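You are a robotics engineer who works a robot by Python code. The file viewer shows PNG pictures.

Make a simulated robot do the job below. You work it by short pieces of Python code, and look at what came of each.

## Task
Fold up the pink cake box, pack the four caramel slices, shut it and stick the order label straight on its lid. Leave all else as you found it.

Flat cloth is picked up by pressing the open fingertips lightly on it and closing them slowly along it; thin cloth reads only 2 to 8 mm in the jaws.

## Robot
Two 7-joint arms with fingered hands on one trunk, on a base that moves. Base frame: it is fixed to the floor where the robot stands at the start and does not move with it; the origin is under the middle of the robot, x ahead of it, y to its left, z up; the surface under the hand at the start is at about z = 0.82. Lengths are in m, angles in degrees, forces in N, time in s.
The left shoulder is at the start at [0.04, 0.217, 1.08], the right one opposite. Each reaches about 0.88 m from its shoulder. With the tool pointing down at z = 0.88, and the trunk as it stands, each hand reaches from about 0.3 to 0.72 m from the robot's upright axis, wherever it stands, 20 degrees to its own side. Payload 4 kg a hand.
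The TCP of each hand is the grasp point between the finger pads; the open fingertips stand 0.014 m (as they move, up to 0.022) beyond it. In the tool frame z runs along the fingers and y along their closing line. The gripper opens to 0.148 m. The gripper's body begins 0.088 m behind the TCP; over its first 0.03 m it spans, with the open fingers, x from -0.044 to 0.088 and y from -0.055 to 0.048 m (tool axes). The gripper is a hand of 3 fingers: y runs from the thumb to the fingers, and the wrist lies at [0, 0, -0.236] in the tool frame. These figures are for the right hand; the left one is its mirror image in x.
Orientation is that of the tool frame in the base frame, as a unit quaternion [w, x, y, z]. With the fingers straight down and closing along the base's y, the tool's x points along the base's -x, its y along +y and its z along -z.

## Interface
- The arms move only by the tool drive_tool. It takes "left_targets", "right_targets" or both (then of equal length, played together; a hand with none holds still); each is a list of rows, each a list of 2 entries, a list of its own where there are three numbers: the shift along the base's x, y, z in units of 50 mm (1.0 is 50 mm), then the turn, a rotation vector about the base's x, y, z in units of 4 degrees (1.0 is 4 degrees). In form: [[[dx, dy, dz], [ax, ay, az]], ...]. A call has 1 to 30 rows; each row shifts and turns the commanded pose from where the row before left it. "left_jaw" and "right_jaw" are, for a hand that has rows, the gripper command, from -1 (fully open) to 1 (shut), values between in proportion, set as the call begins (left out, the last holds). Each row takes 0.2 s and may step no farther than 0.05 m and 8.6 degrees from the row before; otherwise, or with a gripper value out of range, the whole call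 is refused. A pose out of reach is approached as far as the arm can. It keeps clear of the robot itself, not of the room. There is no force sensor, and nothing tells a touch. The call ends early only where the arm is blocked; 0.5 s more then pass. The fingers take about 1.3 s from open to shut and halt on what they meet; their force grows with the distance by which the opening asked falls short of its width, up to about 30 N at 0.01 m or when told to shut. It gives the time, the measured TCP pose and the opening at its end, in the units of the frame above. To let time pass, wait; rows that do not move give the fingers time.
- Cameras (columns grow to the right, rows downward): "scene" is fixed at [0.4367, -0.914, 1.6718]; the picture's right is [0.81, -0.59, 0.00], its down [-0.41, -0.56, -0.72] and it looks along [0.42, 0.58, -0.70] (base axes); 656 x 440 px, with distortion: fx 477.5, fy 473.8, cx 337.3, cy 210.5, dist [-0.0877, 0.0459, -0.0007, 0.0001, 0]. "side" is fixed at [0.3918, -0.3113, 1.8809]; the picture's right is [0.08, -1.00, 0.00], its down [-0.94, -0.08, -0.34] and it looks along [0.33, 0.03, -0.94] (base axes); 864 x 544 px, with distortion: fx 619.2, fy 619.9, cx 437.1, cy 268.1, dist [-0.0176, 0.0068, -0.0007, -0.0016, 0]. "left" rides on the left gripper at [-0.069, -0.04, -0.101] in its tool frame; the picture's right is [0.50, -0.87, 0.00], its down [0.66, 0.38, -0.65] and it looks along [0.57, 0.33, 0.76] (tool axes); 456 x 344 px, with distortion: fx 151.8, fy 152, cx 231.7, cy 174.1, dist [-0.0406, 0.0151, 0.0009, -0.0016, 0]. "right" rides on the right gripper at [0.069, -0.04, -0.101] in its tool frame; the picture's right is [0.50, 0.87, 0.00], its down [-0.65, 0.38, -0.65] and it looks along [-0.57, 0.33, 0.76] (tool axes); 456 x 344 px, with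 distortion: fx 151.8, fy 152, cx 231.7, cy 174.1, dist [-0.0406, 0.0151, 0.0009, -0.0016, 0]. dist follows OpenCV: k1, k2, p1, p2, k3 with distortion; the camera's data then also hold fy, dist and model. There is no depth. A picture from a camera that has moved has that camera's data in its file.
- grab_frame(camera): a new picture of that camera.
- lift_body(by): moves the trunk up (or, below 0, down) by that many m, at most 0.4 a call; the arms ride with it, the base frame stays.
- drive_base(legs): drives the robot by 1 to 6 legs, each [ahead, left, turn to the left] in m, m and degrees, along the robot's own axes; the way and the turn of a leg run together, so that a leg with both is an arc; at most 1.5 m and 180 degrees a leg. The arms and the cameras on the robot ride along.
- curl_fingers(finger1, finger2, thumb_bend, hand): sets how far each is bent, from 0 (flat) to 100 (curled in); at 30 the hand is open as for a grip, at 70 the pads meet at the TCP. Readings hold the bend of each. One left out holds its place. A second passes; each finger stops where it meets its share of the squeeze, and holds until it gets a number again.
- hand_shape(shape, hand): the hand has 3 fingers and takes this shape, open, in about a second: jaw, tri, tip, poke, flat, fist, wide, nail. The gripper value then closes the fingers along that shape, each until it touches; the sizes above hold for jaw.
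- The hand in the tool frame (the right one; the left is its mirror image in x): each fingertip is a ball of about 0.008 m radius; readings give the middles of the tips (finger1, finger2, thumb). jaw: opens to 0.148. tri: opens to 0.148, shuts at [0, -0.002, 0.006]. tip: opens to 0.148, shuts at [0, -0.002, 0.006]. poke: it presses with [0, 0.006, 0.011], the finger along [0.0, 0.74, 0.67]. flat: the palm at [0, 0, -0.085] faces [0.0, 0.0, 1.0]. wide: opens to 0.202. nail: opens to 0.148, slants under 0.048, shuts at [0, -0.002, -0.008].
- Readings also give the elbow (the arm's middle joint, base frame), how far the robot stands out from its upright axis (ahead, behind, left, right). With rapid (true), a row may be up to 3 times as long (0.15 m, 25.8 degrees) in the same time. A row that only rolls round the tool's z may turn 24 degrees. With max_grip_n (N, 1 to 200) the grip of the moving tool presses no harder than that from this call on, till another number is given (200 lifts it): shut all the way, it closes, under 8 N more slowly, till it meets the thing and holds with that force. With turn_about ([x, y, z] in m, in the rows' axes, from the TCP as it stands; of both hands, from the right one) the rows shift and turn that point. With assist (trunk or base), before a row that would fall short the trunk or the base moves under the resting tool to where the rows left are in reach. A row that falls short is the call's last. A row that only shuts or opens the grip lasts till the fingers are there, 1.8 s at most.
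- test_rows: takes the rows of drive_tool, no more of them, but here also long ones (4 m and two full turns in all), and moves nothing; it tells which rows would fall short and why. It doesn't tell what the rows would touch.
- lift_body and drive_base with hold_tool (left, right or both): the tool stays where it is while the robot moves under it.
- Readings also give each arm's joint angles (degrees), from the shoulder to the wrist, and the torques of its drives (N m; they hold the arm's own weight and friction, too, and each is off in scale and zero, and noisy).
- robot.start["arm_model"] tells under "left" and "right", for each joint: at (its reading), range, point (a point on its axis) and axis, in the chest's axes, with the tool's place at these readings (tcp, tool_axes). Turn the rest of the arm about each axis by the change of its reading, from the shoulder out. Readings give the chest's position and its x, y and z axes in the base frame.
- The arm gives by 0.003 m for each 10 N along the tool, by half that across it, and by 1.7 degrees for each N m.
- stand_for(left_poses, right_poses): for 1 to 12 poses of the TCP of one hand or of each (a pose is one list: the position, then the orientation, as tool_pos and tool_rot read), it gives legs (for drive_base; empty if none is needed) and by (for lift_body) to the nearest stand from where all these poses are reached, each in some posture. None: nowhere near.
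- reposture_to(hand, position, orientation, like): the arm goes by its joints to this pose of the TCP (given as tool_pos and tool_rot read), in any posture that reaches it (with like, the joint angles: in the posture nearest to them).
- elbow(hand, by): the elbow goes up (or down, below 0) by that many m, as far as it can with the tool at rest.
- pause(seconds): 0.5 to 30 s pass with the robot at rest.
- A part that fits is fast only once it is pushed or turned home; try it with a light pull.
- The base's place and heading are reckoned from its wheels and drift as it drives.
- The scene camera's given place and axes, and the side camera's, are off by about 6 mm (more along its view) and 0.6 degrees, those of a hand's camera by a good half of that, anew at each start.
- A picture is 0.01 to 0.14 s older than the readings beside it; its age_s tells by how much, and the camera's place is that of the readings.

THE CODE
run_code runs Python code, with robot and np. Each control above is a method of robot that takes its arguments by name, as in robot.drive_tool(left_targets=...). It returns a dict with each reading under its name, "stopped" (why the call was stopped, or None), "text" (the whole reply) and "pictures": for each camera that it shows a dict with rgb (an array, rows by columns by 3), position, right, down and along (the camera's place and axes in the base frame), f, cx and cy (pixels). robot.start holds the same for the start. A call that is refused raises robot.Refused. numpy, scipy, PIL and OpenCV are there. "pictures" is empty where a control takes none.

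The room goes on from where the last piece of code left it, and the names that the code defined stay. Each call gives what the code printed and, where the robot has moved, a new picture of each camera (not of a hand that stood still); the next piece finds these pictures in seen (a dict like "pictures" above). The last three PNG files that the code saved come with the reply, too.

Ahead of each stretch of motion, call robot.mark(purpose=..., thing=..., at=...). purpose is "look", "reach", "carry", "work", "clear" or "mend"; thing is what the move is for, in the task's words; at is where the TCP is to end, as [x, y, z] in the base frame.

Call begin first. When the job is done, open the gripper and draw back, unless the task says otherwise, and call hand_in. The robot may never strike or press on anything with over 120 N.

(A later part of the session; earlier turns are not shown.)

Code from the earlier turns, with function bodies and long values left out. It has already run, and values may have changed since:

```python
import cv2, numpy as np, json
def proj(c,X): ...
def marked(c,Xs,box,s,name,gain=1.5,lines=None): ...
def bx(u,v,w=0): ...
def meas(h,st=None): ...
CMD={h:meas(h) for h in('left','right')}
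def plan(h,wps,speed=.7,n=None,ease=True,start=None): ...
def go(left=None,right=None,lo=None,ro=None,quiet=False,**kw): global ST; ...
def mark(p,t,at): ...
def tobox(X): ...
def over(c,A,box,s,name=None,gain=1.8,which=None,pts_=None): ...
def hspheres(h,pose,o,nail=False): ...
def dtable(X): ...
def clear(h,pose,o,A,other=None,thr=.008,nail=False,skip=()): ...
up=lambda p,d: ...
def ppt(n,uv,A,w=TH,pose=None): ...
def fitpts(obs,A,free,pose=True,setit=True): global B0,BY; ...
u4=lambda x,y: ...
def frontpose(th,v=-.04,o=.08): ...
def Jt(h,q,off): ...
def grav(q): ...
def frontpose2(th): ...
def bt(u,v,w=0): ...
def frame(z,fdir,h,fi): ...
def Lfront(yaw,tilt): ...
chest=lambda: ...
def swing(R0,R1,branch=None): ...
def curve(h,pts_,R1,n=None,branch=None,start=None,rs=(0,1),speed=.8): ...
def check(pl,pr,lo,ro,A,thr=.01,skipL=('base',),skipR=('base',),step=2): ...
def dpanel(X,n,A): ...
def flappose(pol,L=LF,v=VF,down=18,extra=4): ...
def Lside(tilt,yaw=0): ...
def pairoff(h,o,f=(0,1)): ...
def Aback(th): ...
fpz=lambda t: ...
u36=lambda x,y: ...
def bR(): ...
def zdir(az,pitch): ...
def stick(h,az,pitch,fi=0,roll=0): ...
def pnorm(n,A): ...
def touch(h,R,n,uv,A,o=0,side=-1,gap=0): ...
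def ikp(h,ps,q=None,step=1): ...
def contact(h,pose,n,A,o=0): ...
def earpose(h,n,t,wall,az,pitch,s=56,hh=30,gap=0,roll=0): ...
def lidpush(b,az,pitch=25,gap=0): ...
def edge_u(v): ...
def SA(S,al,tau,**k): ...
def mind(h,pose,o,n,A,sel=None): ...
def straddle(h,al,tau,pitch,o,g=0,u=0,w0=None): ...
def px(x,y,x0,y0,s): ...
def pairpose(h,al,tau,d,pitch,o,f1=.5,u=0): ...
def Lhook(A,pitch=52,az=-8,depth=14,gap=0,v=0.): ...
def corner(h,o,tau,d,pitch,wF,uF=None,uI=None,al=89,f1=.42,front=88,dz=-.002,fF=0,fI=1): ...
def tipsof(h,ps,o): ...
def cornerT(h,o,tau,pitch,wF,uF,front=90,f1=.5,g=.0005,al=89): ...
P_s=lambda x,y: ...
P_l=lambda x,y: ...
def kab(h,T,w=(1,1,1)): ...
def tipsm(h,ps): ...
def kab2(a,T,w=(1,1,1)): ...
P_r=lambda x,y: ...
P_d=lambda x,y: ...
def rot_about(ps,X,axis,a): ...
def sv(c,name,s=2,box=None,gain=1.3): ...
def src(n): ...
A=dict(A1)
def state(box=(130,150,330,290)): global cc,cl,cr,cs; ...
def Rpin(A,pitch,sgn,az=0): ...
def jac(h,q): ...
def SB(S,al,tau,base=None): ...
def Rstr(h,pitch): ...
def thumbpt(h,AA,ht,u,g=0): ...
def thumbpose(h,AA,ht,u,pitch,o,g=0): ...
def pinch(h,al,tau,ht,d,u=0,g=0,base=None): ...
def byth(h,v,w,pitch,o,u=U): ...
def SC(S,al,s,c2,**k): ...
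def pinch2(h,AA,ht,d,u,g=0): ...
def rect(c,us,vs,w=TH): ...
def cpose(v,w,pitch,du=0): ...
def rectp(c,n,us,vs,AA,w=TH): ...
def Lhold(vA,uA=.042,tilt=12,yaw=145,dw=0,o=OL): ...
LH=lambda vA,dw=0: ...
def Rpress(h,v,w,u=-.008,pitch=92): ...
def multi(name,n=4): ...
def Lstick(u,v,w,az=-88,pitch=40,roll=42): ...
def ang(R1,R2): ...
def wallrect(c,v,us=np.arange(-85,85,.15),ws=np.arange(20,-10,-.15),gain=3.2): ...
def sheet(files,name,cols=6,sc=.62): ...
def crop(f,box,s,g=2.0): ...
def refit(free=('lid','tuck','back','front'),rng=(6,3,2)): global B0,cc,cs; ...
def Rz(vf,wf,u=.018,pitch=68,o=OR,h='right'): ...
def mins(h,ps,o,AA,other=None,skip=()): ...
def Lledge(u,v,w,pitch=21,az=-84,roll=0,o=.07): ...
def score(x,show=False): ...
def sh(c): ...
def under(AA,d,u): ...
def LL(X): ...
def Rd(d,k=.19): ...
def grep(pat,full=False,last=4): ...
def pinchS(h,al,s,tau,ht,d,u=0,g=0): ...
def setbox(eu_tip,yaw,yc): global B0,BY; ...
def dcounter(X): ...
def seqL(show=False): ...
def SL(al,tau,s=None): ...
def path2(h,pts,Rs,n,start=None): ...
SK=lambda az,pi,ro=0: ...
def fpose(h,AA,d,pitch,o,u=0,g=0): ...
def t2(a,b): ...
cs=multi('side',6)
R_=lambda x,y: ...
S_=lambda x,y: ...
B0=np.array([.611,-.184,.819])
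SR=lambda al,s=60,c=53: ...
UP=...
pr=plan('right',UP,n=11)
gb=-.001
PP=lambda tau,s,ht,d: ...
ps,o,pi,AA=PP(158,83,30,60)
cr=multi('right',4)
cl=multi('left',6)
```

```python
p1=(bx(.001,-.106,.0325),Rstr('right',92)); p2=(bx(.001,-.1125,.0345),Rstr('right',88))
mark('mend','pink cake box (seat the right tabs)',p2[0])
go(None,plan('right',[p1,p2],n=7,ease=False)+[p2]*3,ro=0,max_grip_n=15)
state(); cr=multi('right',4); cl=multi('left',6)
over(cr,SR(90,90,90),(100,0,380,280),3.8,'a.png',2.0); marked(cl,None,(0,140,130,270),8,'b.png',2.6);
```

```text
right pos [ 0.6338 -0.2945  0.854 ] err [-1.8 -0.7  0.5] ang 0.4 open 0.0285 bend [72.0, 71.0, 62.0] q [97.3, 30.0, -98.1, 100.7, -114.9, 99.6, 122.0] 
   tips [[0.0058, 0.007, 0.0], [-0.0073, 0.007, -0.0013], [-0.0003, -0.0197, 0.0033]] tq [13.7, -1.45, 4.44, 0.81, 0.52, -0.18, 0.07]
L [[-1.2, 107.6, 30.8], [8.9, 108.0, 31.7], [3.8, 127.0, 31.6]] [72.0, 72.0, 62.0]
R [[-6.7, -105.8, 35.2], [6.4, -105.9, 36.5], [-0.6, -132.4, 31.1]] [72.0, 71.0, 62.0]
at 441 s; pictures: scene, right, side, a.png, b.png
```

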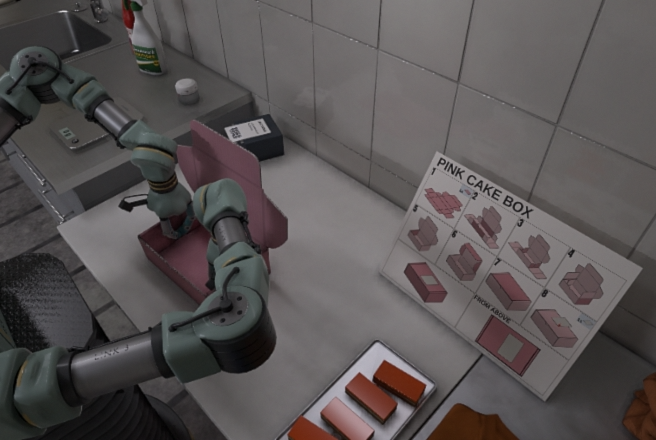

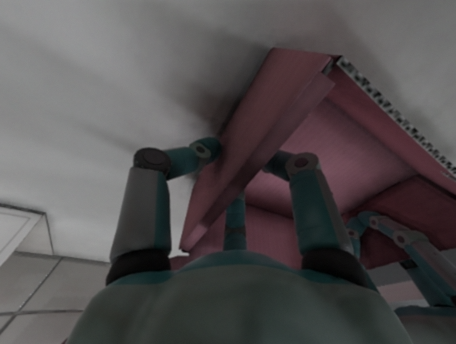

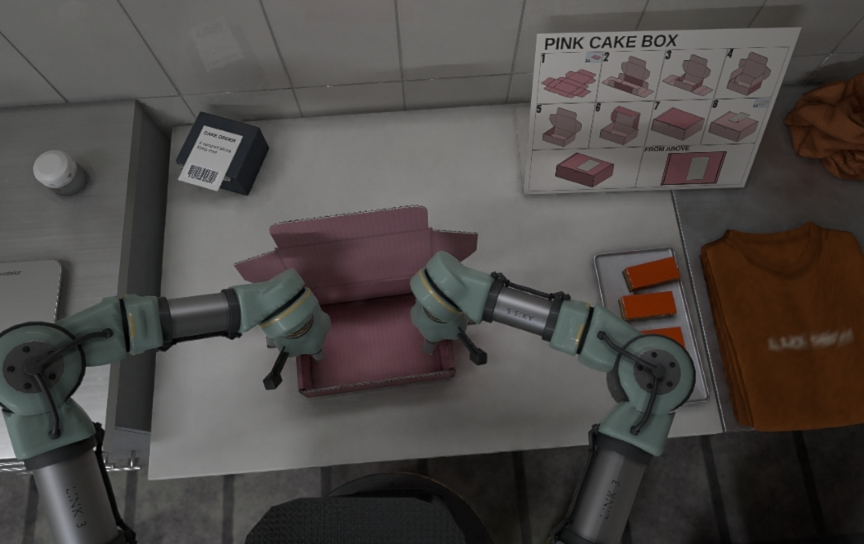

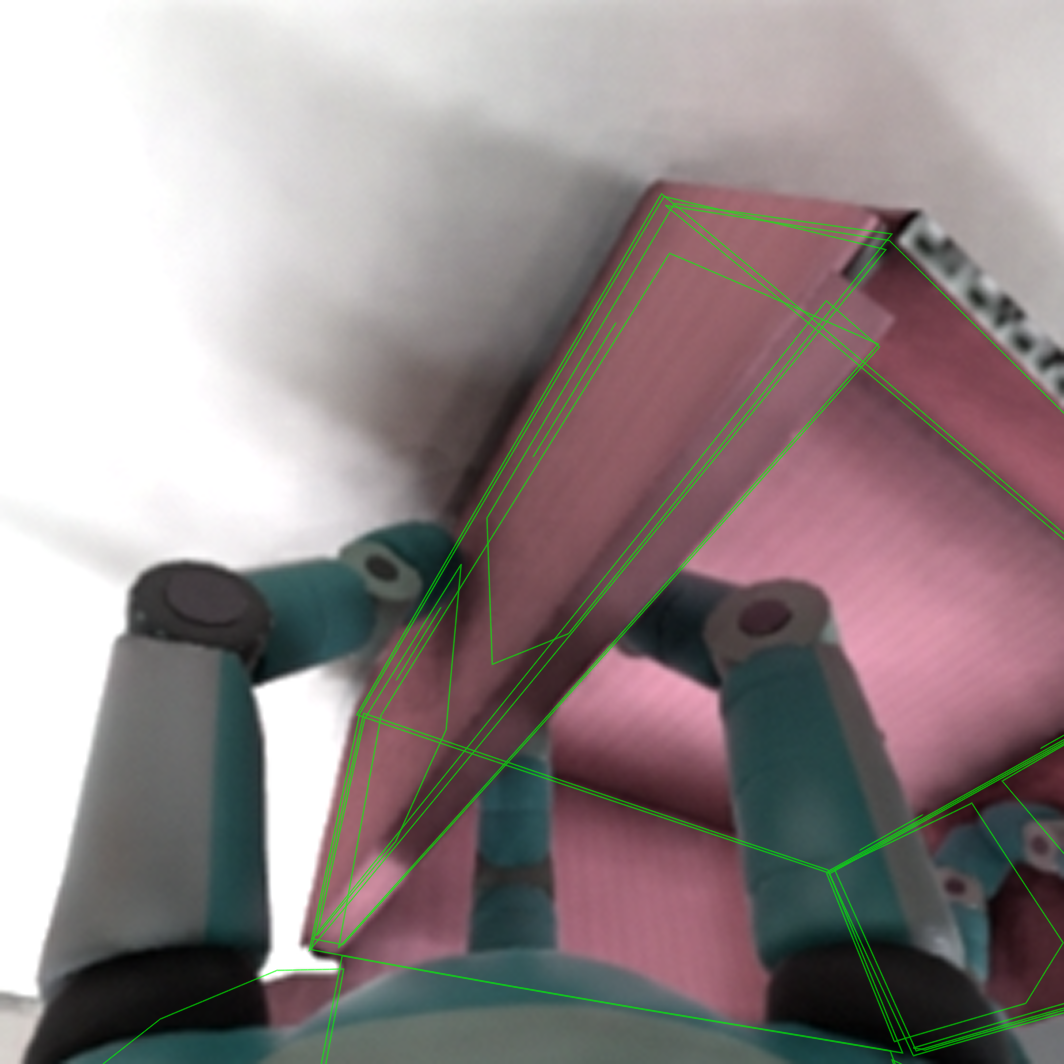

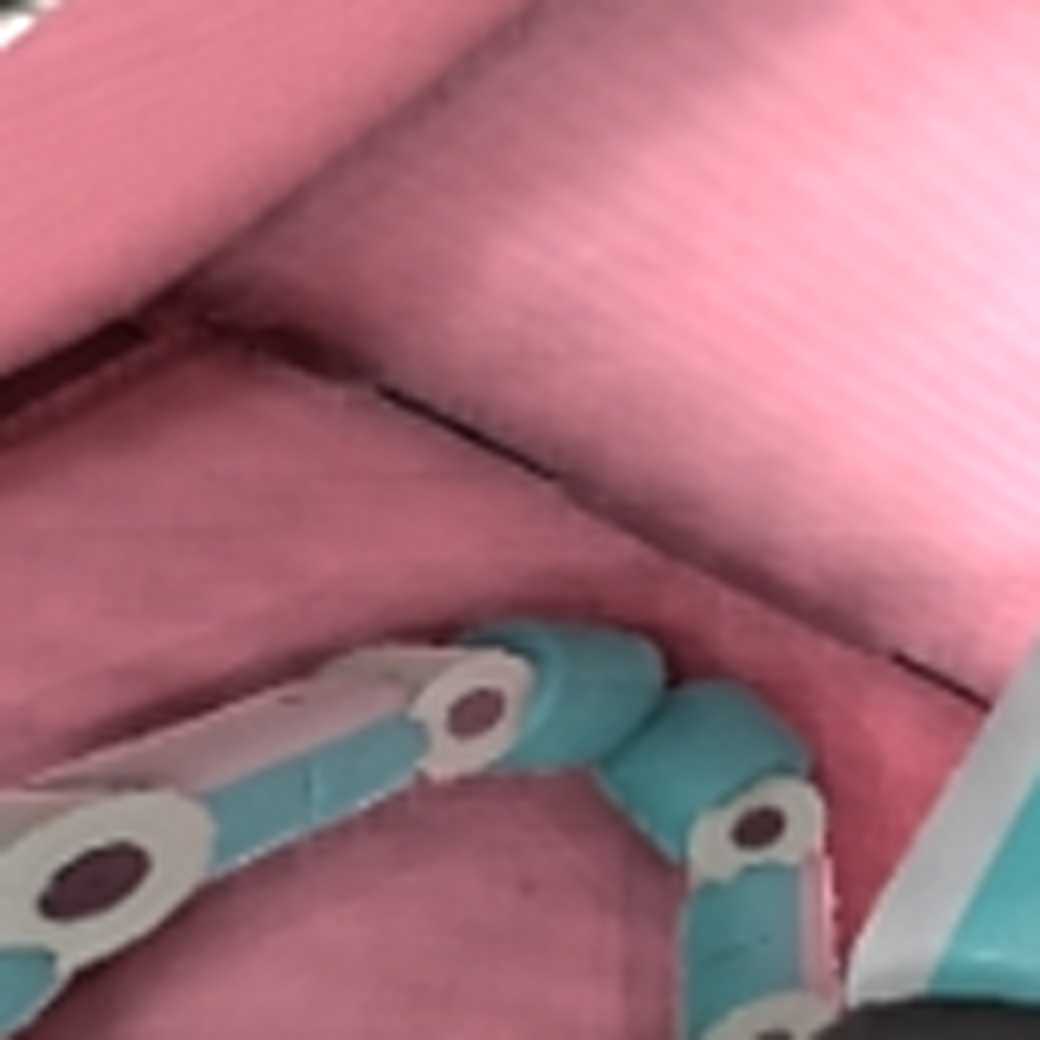

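```python
cl_prev=cl
p3=(bx(.001,-.1155,.0355),Rstr('right',86.5))
go(None,plan('right',[p3],n=3,ease=False)+[p3]*4,ro=0,max_grip_n=20)
state(); cr=multi('right',4); cl=multi('left',6)
over(cr,SR(90,90,90),(100,0,380,280),3.8,'a.png',2.0); marked(cl,None,(0,140,130,270),8,'b.png',2.6);
```

```text
right pos [ 0.6341 -0.2975  0.8549] err [-2.1 -0.8  0.4] ang 0.5 open 0.0228 bend [72.0, 72.0, 64.0] q [96.8, 31.1, -97.4, 100.4, -113.9, 99.0, 121.0] 
   tips [[0.0057, 0.0043, -0.0004], [-0.0061, 0.0042, -0.0003], [-0.0003, -0.0168, 0.0036]] tq [14.25, -1.73, 4.92, 0.76, 0.52, -0.36, 0.08]
L [[-1.2, 107.6, 30.8], [8.9, 108.0, 31.7], [3.8, 127.0, 31.6]] [72.0, 72.0, 62.0]
R [[-6.9, -111.5, 36.6], [4.9, -111.7, 36.4], [-1.0, -132.4, 31.4]] [72.0, 72.0, 64.0]
at 442 s; pictures: scene, right, side, a.png, b.png
```

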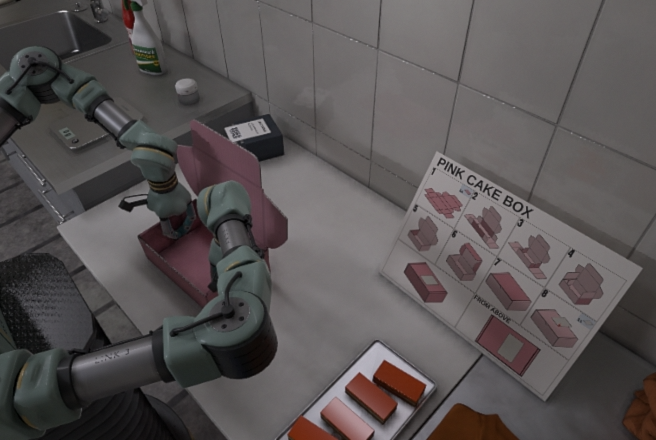

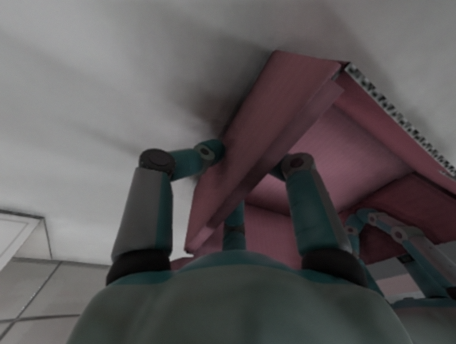

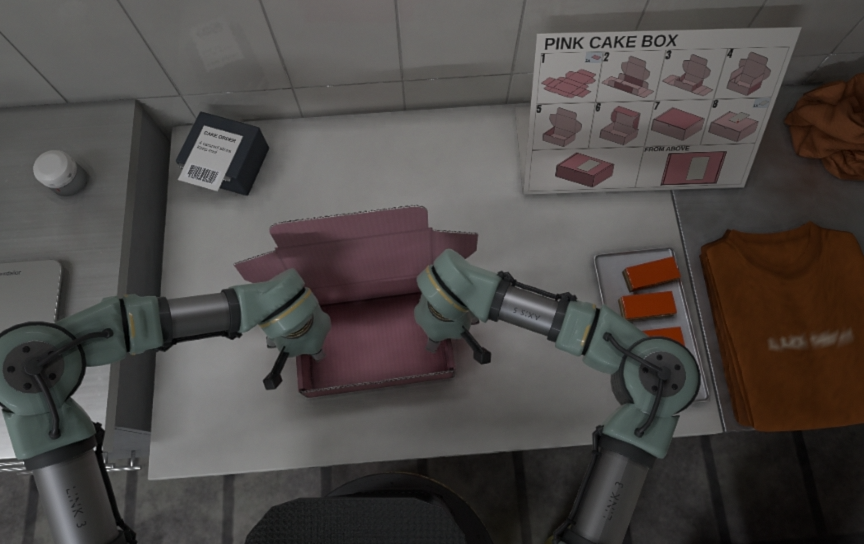

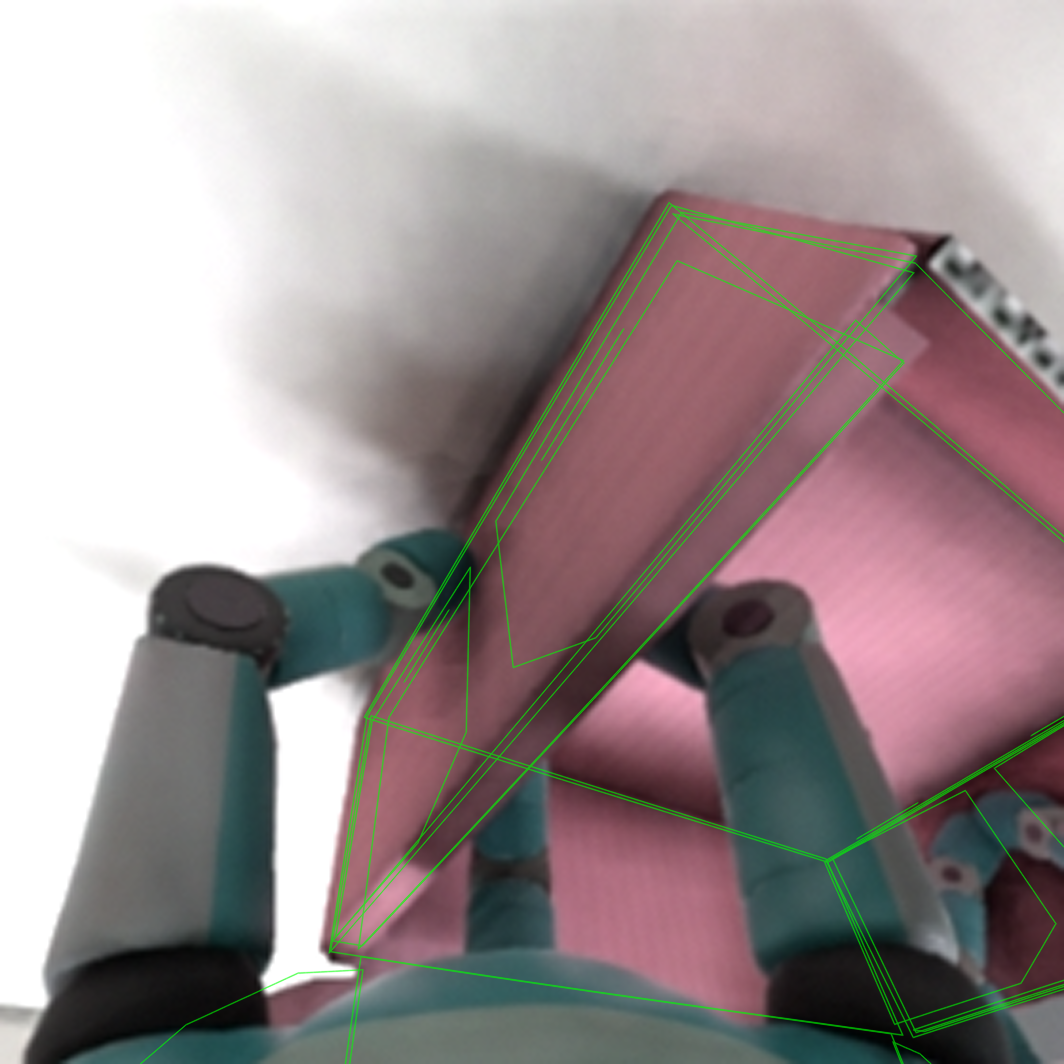

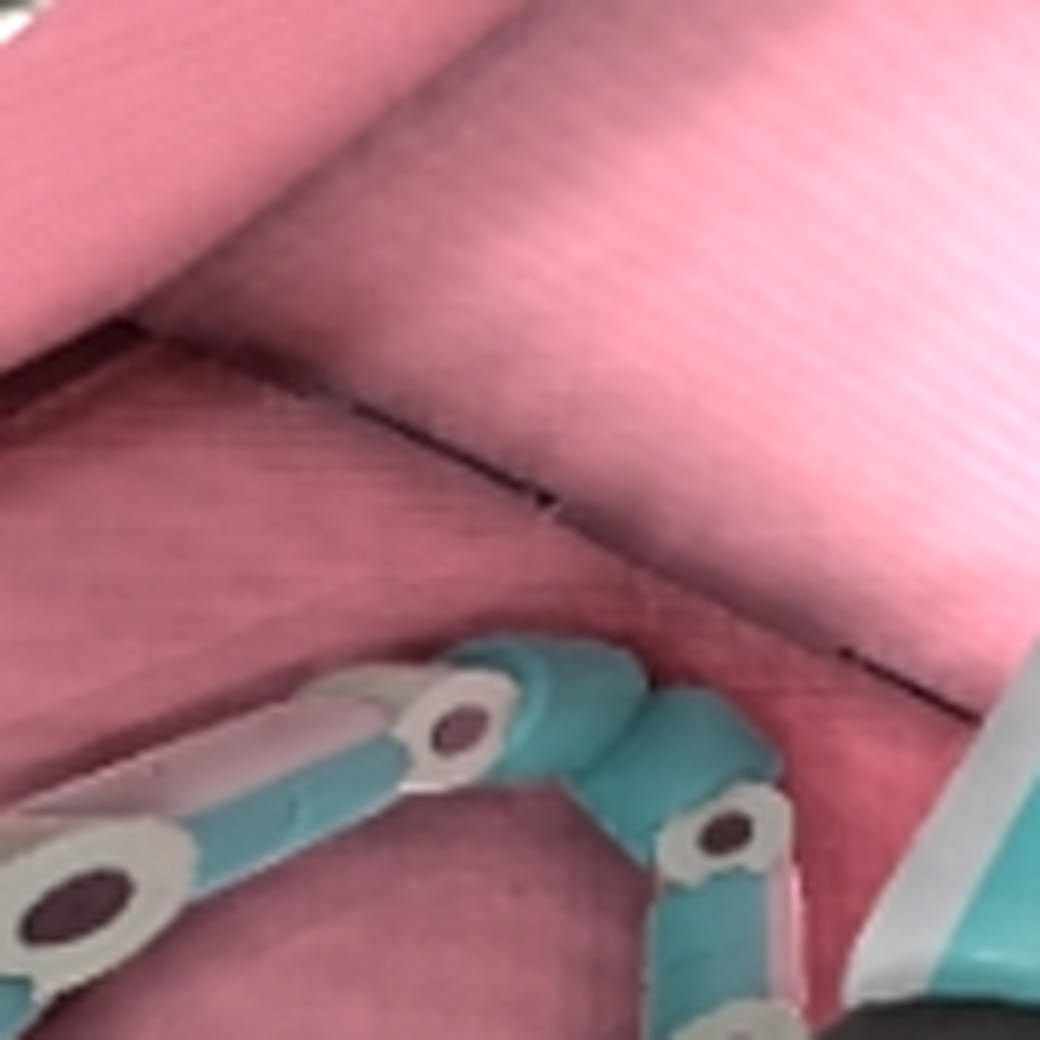

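```python
cl_prev=cl
tl=np.array([0,-.0168,.0036]); T=CMD['right'][0]+CMD['right'][1]@tl
R_=Rstr('right',92); p4=up((T-R_@tl,R_),[0,0,-.006])
go(None,plan('right',[p4],n=4,ease=False)+[p4])
state(); cr=multi('right',4); cl=multi('left',6)
over(cr,SR(90,90,90),(100,0,380,280),3.8,'a.png',2.0); marked(cl,None,(0,140,130,270),8,'b.png',2.6);
```

```text
right pos [ 0.6347 -0.2969  0.8538] err [-1.4 -0.5  6.9] ang 0.2 open 0.0228 bend [72.0, 72.0, 64.0] q [98.5, 28.0, -100.3, 100.0, -116.4, 101.6, 122.2] 
   tips [[0.0057, 0.0043, -0.0004], [-0.0061, 0.0042, -0.0003], [-0.0003, -0.0168, 0.0036]] tq [10.9, -2.39, 2.44, 0.51, 0.25, -0.45, 0.04]
L [[-1.4, 107.8, 31.0], [8.6, 108.2, 31.9], [3.5, 127.2, 31.8]] [72.0, 72.0, 62.0]
R [[-6.2, -111.0, 35.0], [5.6, -111.2, 35.0], [-0.2, -132.3, 31.8]] [72.0, 72.0, 64.0]
at 443 s; pictures: scene, right, side, a.png, b.png
```

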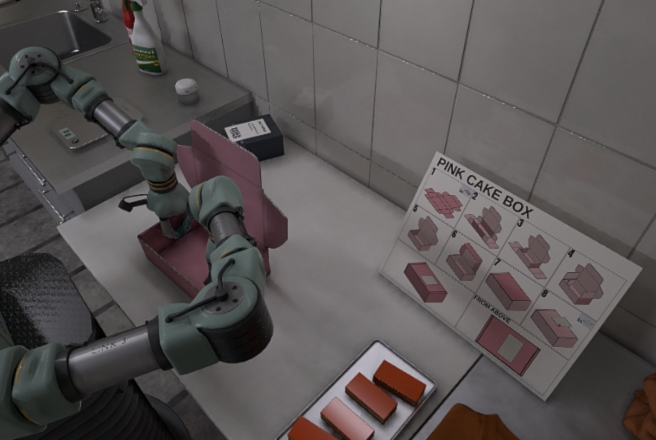

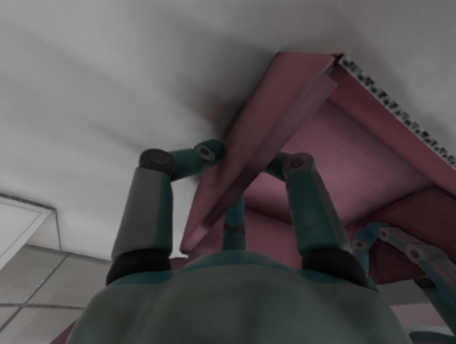

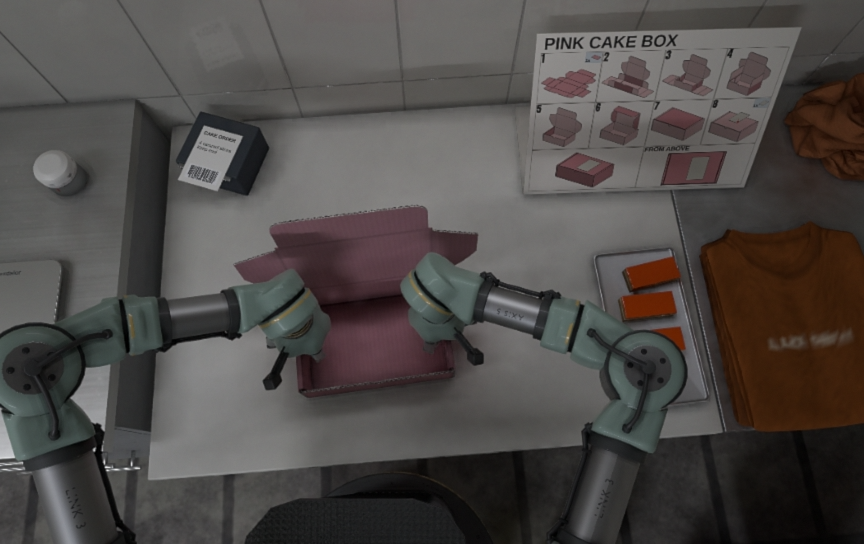

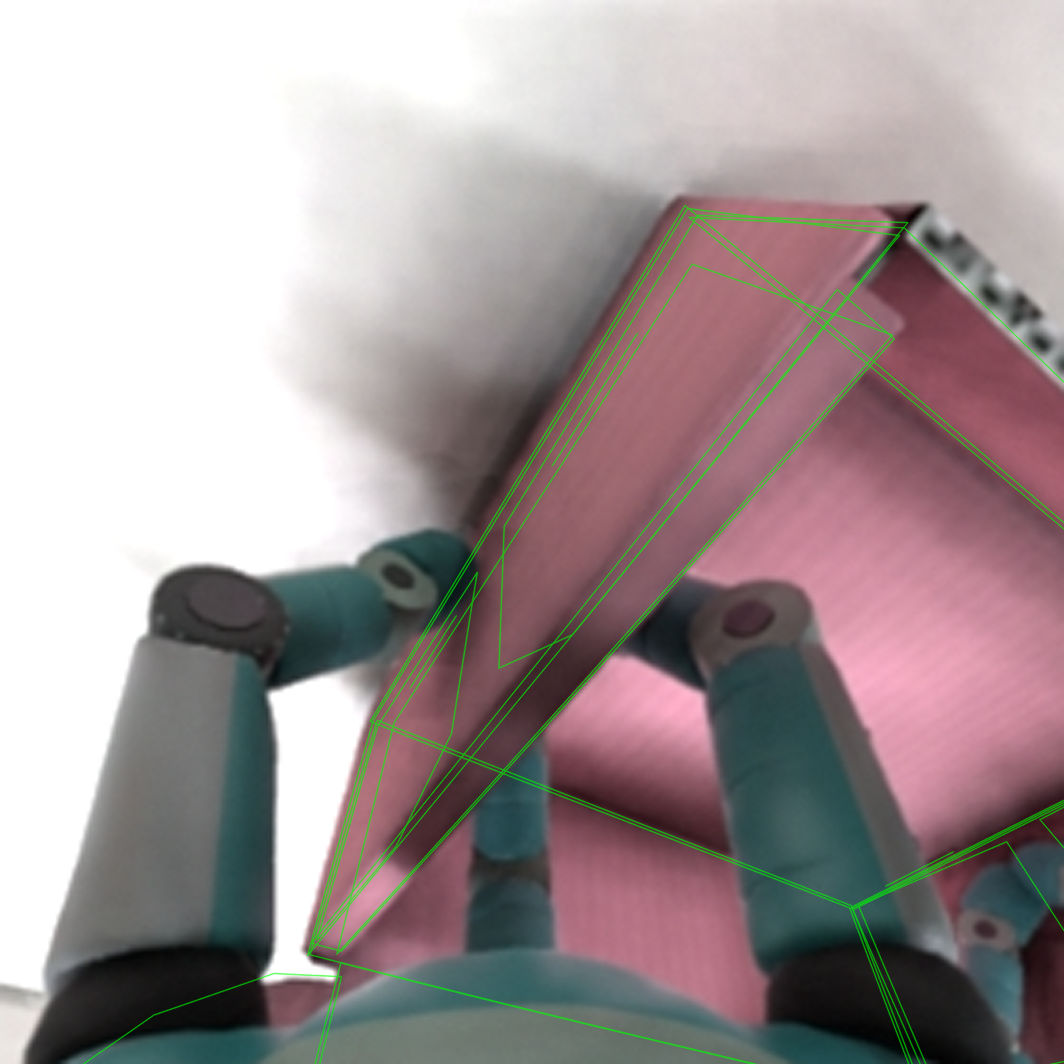

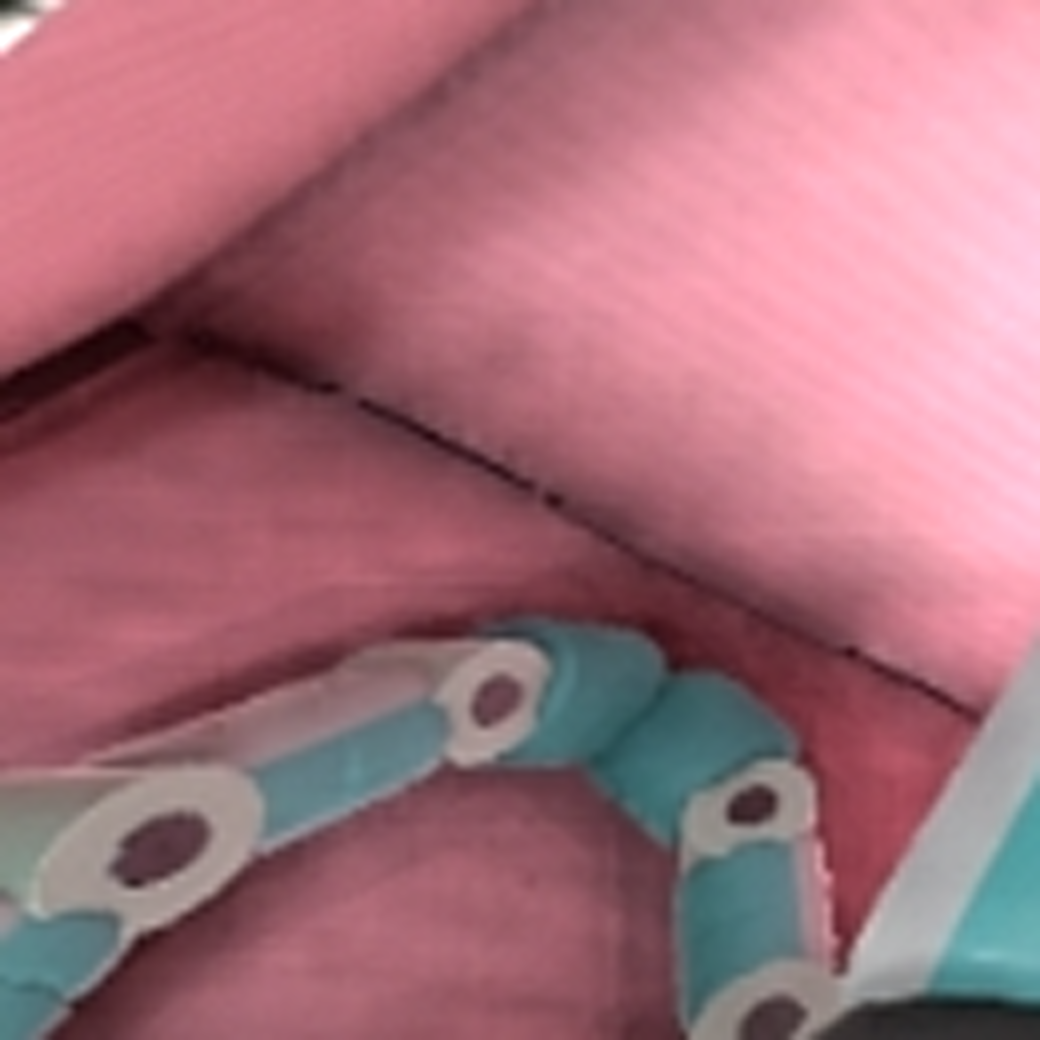

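```python
cl_prev=cl
p5=up(CMD['right'],[0,.004,.005]); mark('clear','pink cake box (right wall)',p5[0])
go(None,[up(CMD['right'],[0,0,.002]),p5,p5,p5],ro=.05)
state(); cr=multi('right',6); cl=multi('left',8)
marked(cr,None,(170,0,370,220),5,'a.png',2.4); marked(cl,None,(0,140,130,270),8,'b.png',2.6);
```

```text
right pos [ 0.6343 -0.2927  0.8524] err [-1.  -0.2  0.5] ang 0.1 open 0.0486 bend [57.0, 57.0, 57.0] q [98.5, 27.4, -100.1, 99.9, -116.3, 101.7, 122.6] 
   tips [[0.0264, 0.0162, 0.0068], [-0.0271, 0.0154, 0.006], [0.0005, -0.0344, 0.0064]] tq [14.39, -0.24, 4.23, 0.14, 0.13, -0.01, 0.04]
L [[-0.8, 107.8, 29.9], [10.3, 106.5, 31.0], [4.1, 127.3, 30.6]] [72.0, 72.0, 62.0]
R [[-26.4, -95.2, 26.0], [27.1, -96.0, 26.9], [-0.5, -145.8, 28.2]] [57.0, 57.0, 57.0]
at 445 s; pictures: scene, right, side, a.png, b.png
```

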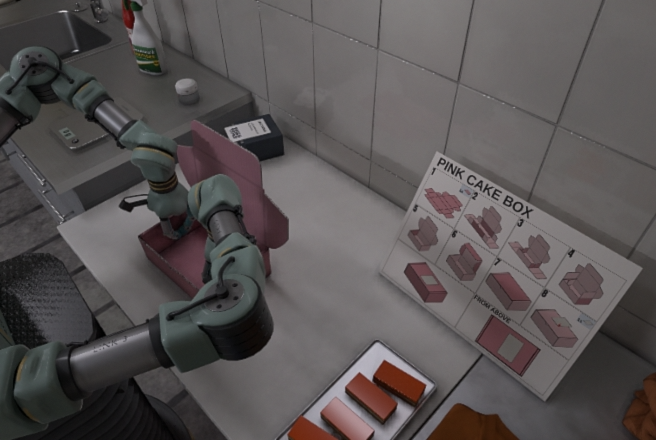

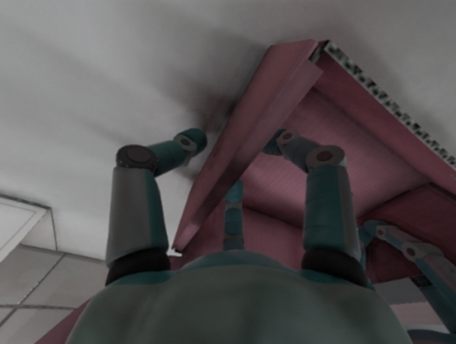

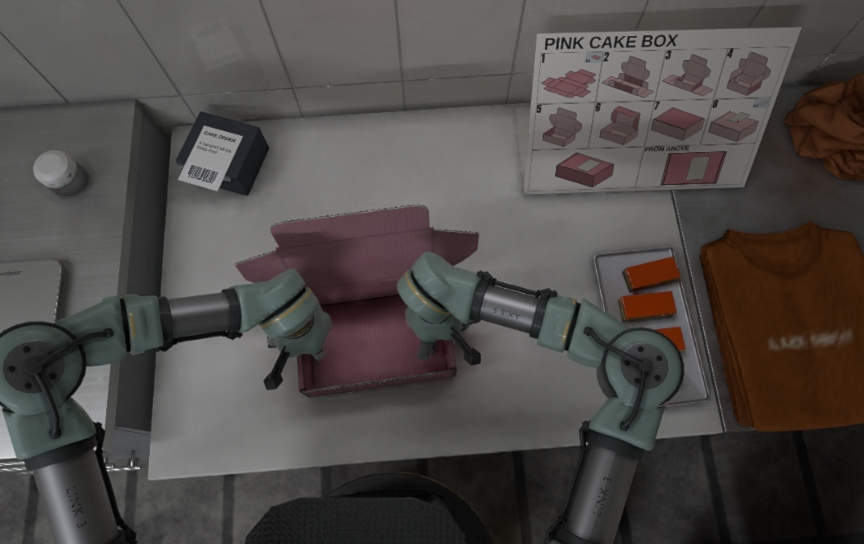

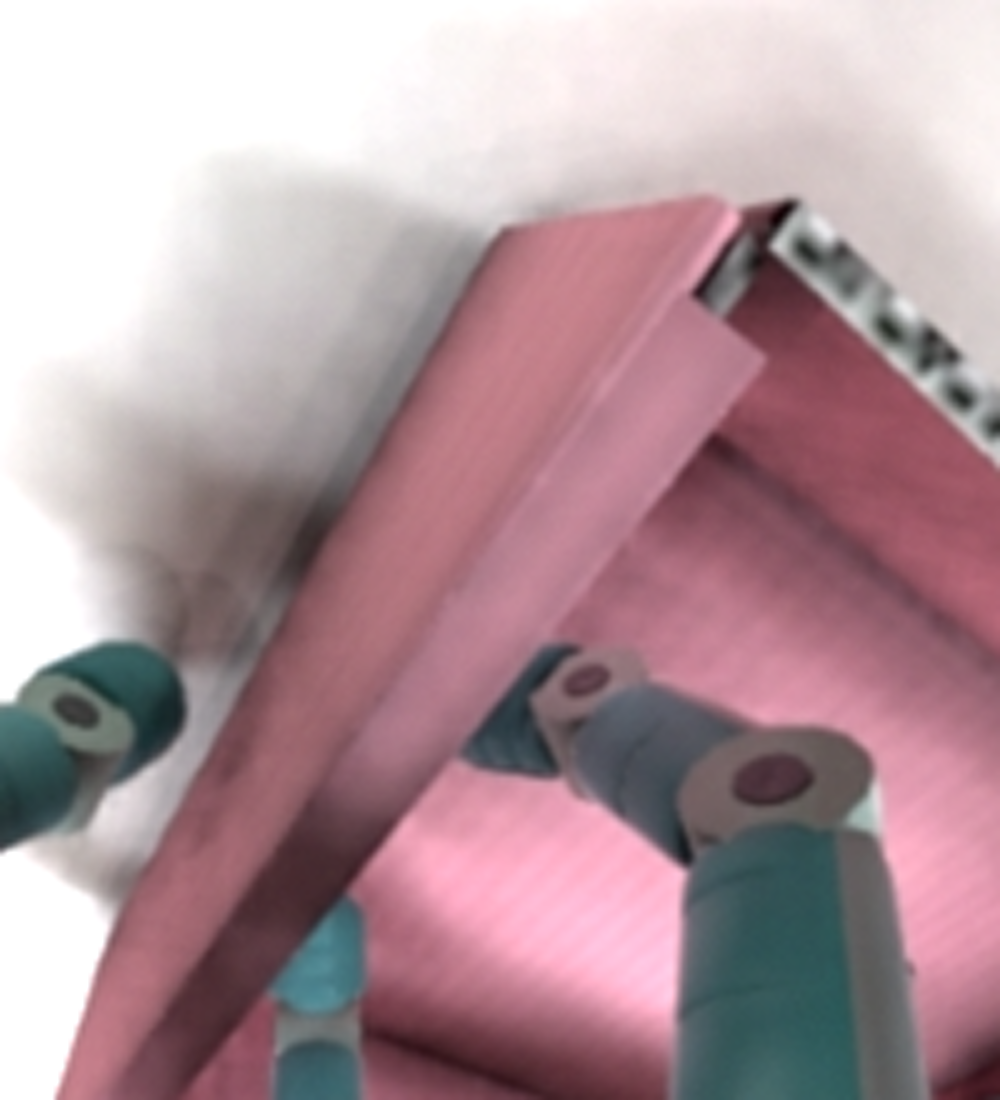

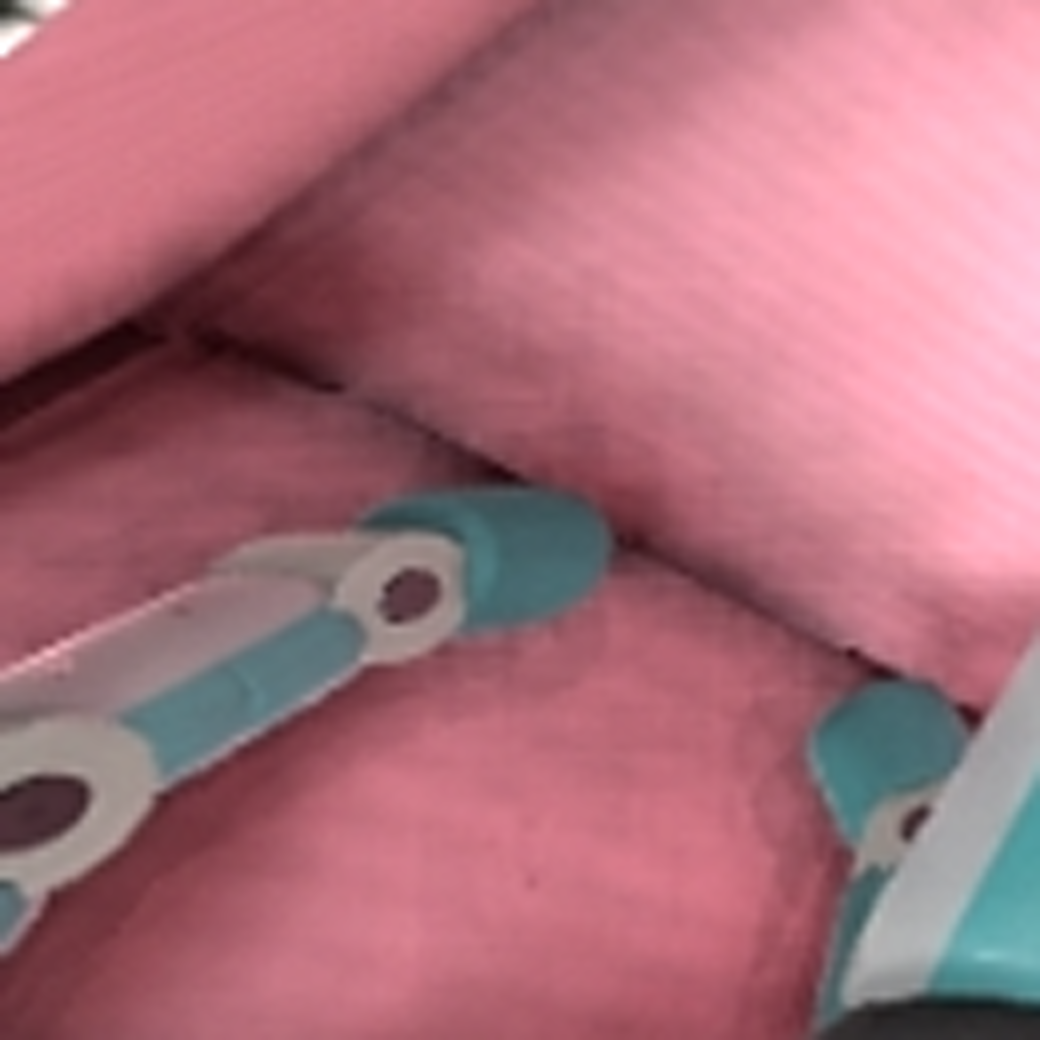

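```python
dv=[-.025,0,0]
pl=plan('left',[up(CMD['left'],dv)],n=2,ease=False); pr=plan('right',[up(CMD['right'],[-.025,0,.012])],n=2,ease=False)
mark('work','pink cake box (light pull to check the tabs)',pl[-1][0])
go(pl,pr); B0=B0+bR()@dv; A.update(sideR=90,stripR=90,inR=90)
state(); cr=multi('right',6); cl=multi('left',8)
marked(cr,None,(310,150,456,310),7,'a.png',2.8); marked(cl,None,(0,140,130,270),8,'b.png',2.6);
```

```text
left pos [ 0.5681 -0.087   0.8557] err [-2.2 -2.   0.3] ang 0.2 open 0.0143 bend [72.0, 72.0, 62.0] q [115.8, 21.3, -122.6, 109.9, -94.6, 75.3, 156.7] 
   tips [[-0.0041, -0.0001, 0.0041], [0.0058, -0.0009, 0.0043], [-0.0002, -0.0203, 0.0049]] tq [15.2, 0.29, 5.49, -0.1, 0.32, -0.12, -0.1]
right pos [ 0.6076 -0.2986  0.8644] err [-3.2 -0.9  0.5] ang 0.1 open 0.0488 bend [57.0, 57.0, 57.0] q [99.7, 29.5, -99.1, 106.2, -116.3, 102.9, 126.3] 
   tips [[0.0277, 0.0163, 0.0062], [-0.0279, 0.0153, 0.0055], [0.0001, -0.0328, 0.0067]] tq [13.87, -0.43, 4.23, -0.07, 0.22, 0.06, 0.0]
L [[-0.7, 103.9, 32.6], [9.1, 105.2, 32.5], [2.2, 124.3, 32.5]] [72.0, 72.0, 62.0]
R [[-30.0, -95.2, 38.6], [25.6, -96.3, 39.4], [-2.5, -144.4, 39.8]] [57.0, 57.0, 57.0]
at 445 s; pictures: scene, right, left, side, a.png, b.png
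```

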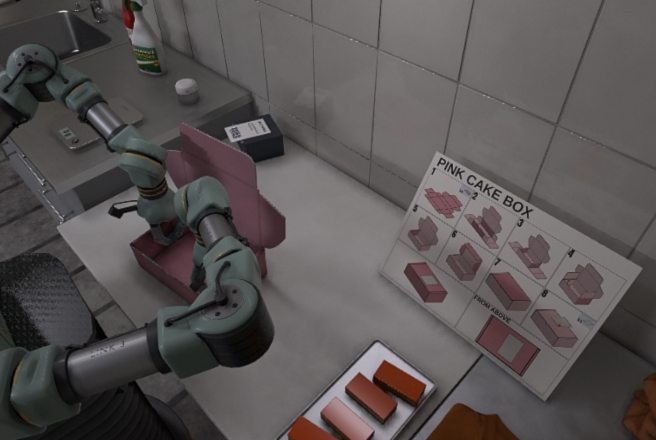

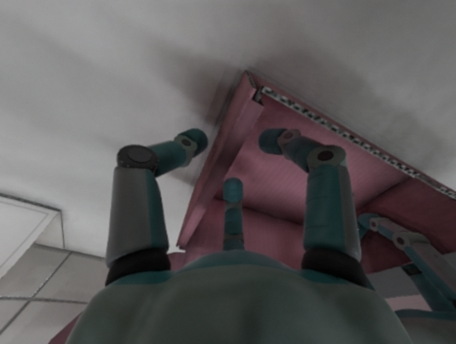

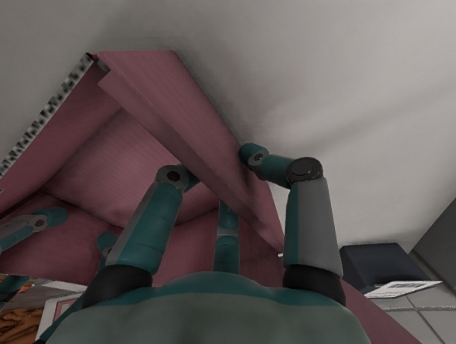

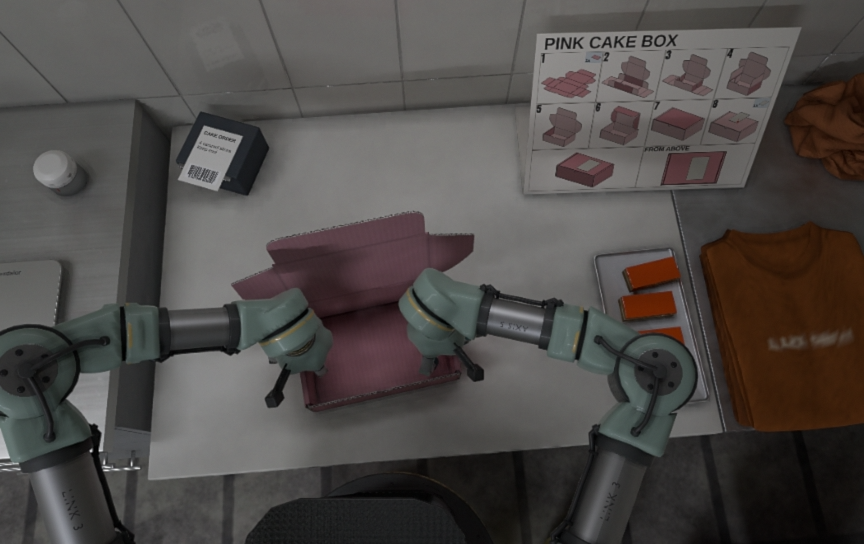

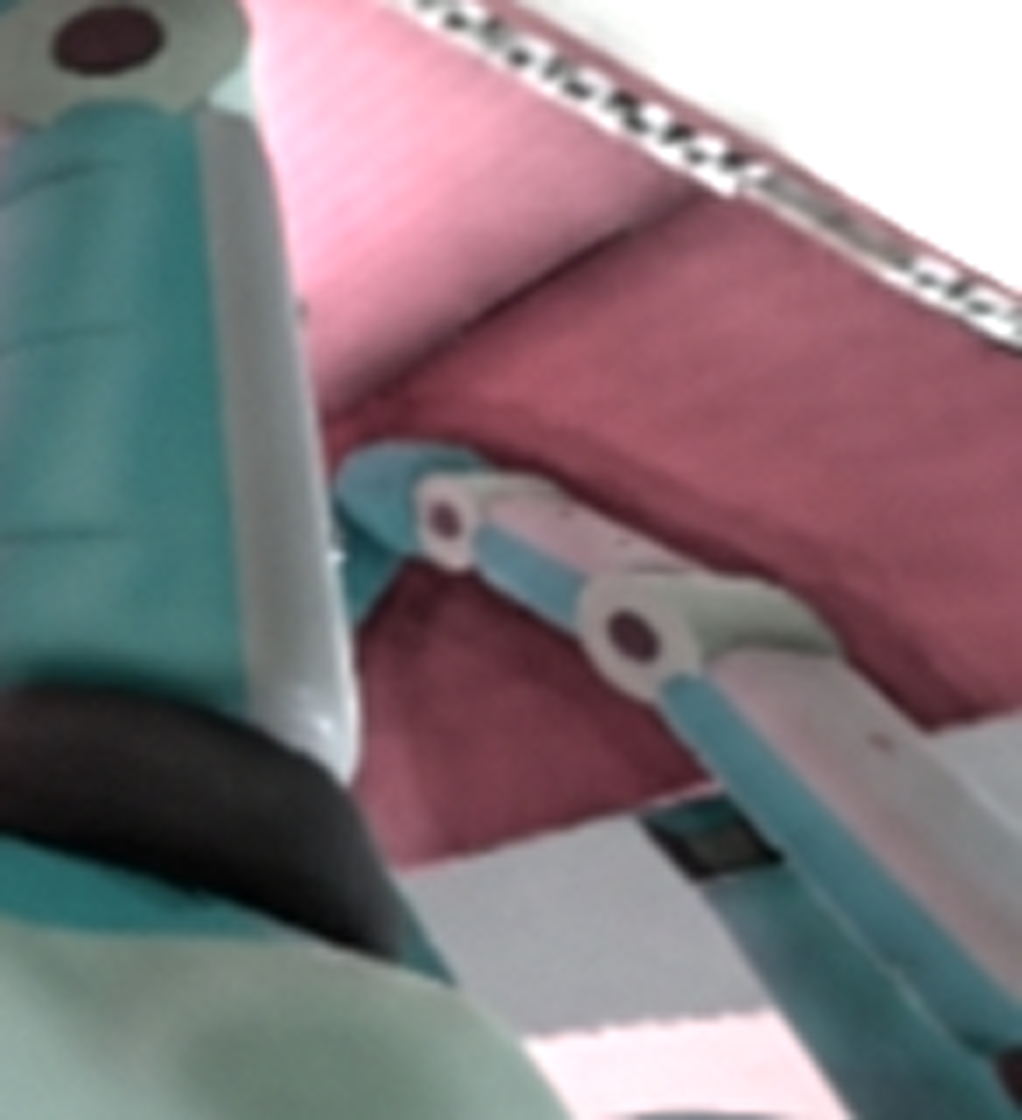

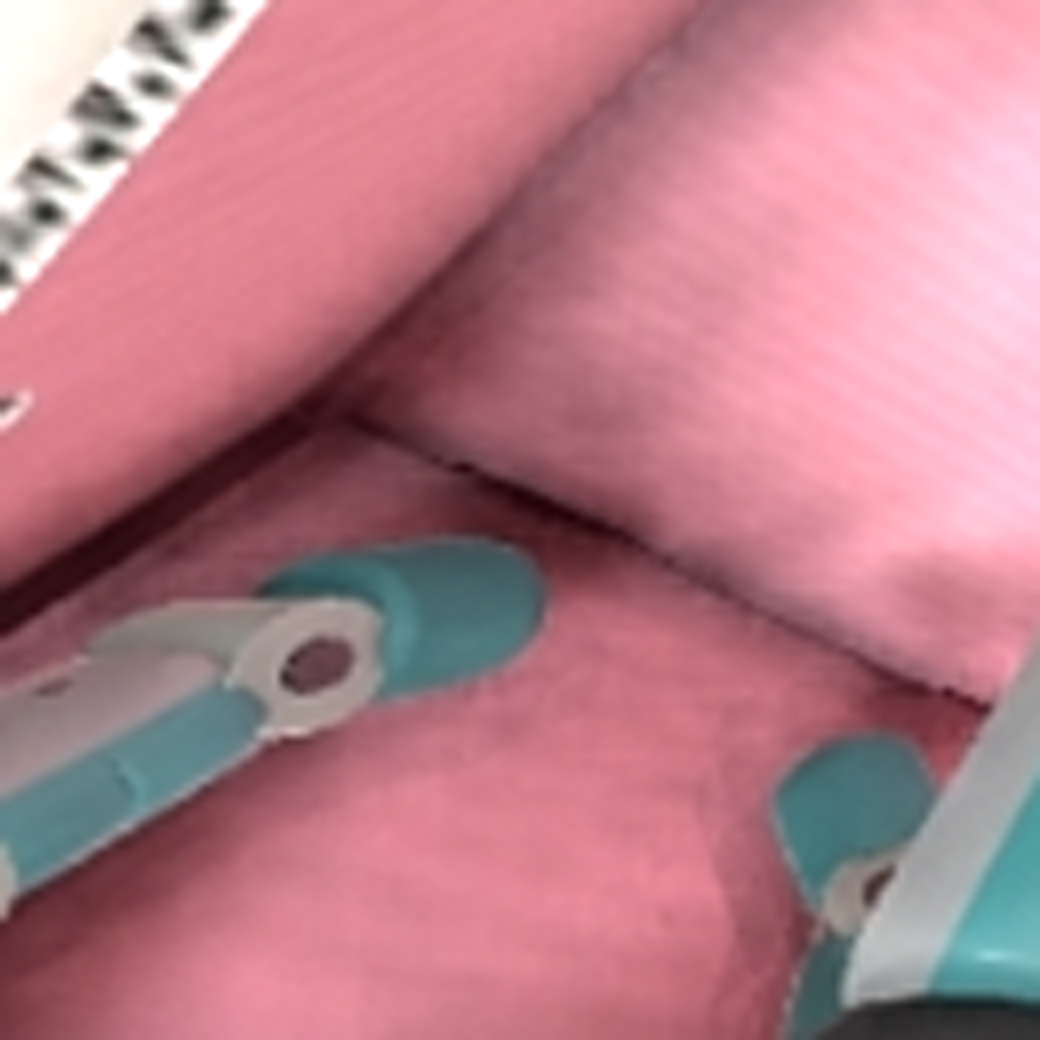

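```python
cr_prev=cr
refit(free=('lid','tuck','back'),rng=(10,5,2)); 
c0=meas('left'); tl=np.array([0,-.0203,.0045]); T=c0[0]+c0[1]@tl
pA=up(rot_about(c0,T,bR()[:,0],3),[0,0,-.006]); print(bR().T@pA[1][:,2], (tobox(pA[0])*1000).round(1))
mark('work','pink cake box (press the left tabs home)',pA[0])
go(plan('left',[pA],n=3,ease=False))
pB=up(pA,[0,-.004,.006]); mark('clear','pink cake box (left wall)',pB[0])
go([up(pA,[0,0,.002]),pB,pB,pB],lo=.05)
state(); cr=multi('right',8); cl=multi('left',8)
marked(cr,None,(310,150,456,310),7,'a.png',2.8); marked(cl,None,(80,0,300,240),4.5,'b.png',2.4);
```

```text
fit 625 rms 0.87 [ 0.5937 -0.1915 17.4919 -2.077   1.1241 86.3893] ('lid', 'tuck', 'back')
[ 0.00433013  0.08805879 -0.99610587] [  4.  104.5  29.6]
left pos [ 0.5678 -0.0874  0.853 ] err [-0.4 -0.2  4.4] ang 0.5 open 0.0142 bend [72.0, 72.0, 62.0] q [115.9, 18.6, -123.5, 108.5, -94.5, 77.4, 156.5] 
   tips [[-0.0041, -0.0001, 0.0041], [0.0058, -0.0009, 0.0043], [0.0003, -0.021, 0.0048]] tq [10.8, -0.71, 2.89, 1.42, 1.13, -0.23, -0.08]
left pos [ 0.5668 -0.0916  0.8528] err [-2.6 -0.6 -1.8] ang 0.1 open 0.0531 bend [57.0, 57.0, 55.0] q [115.8, 18.0, -123.2, 108.2, -94.1, 77.7, 156.6] 
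   tips [[-0.0282, 0.0165, 0.0063], [0.0289, 0.016, 0.0059], [0.0005, -0.0361, 0.0057]] tq [15.94, 1.76, 5.13, -0.07, 0.28, -0.09, -0.05]
L [[-27.5, 86.1, 26.0], [29.5, 83.9, 26.5], [3.6, 137.1, 31.4]] [57.0, 57.0, 55.0]
R [[-47.7, -90.6, 38.4], [7.5, -96.8, 39.2], [-24.9, -142.1, 39.6]] [57.0, 57.0, 57.0]
at 448 s; pictures: scene, left, side, a.png, b.png
```

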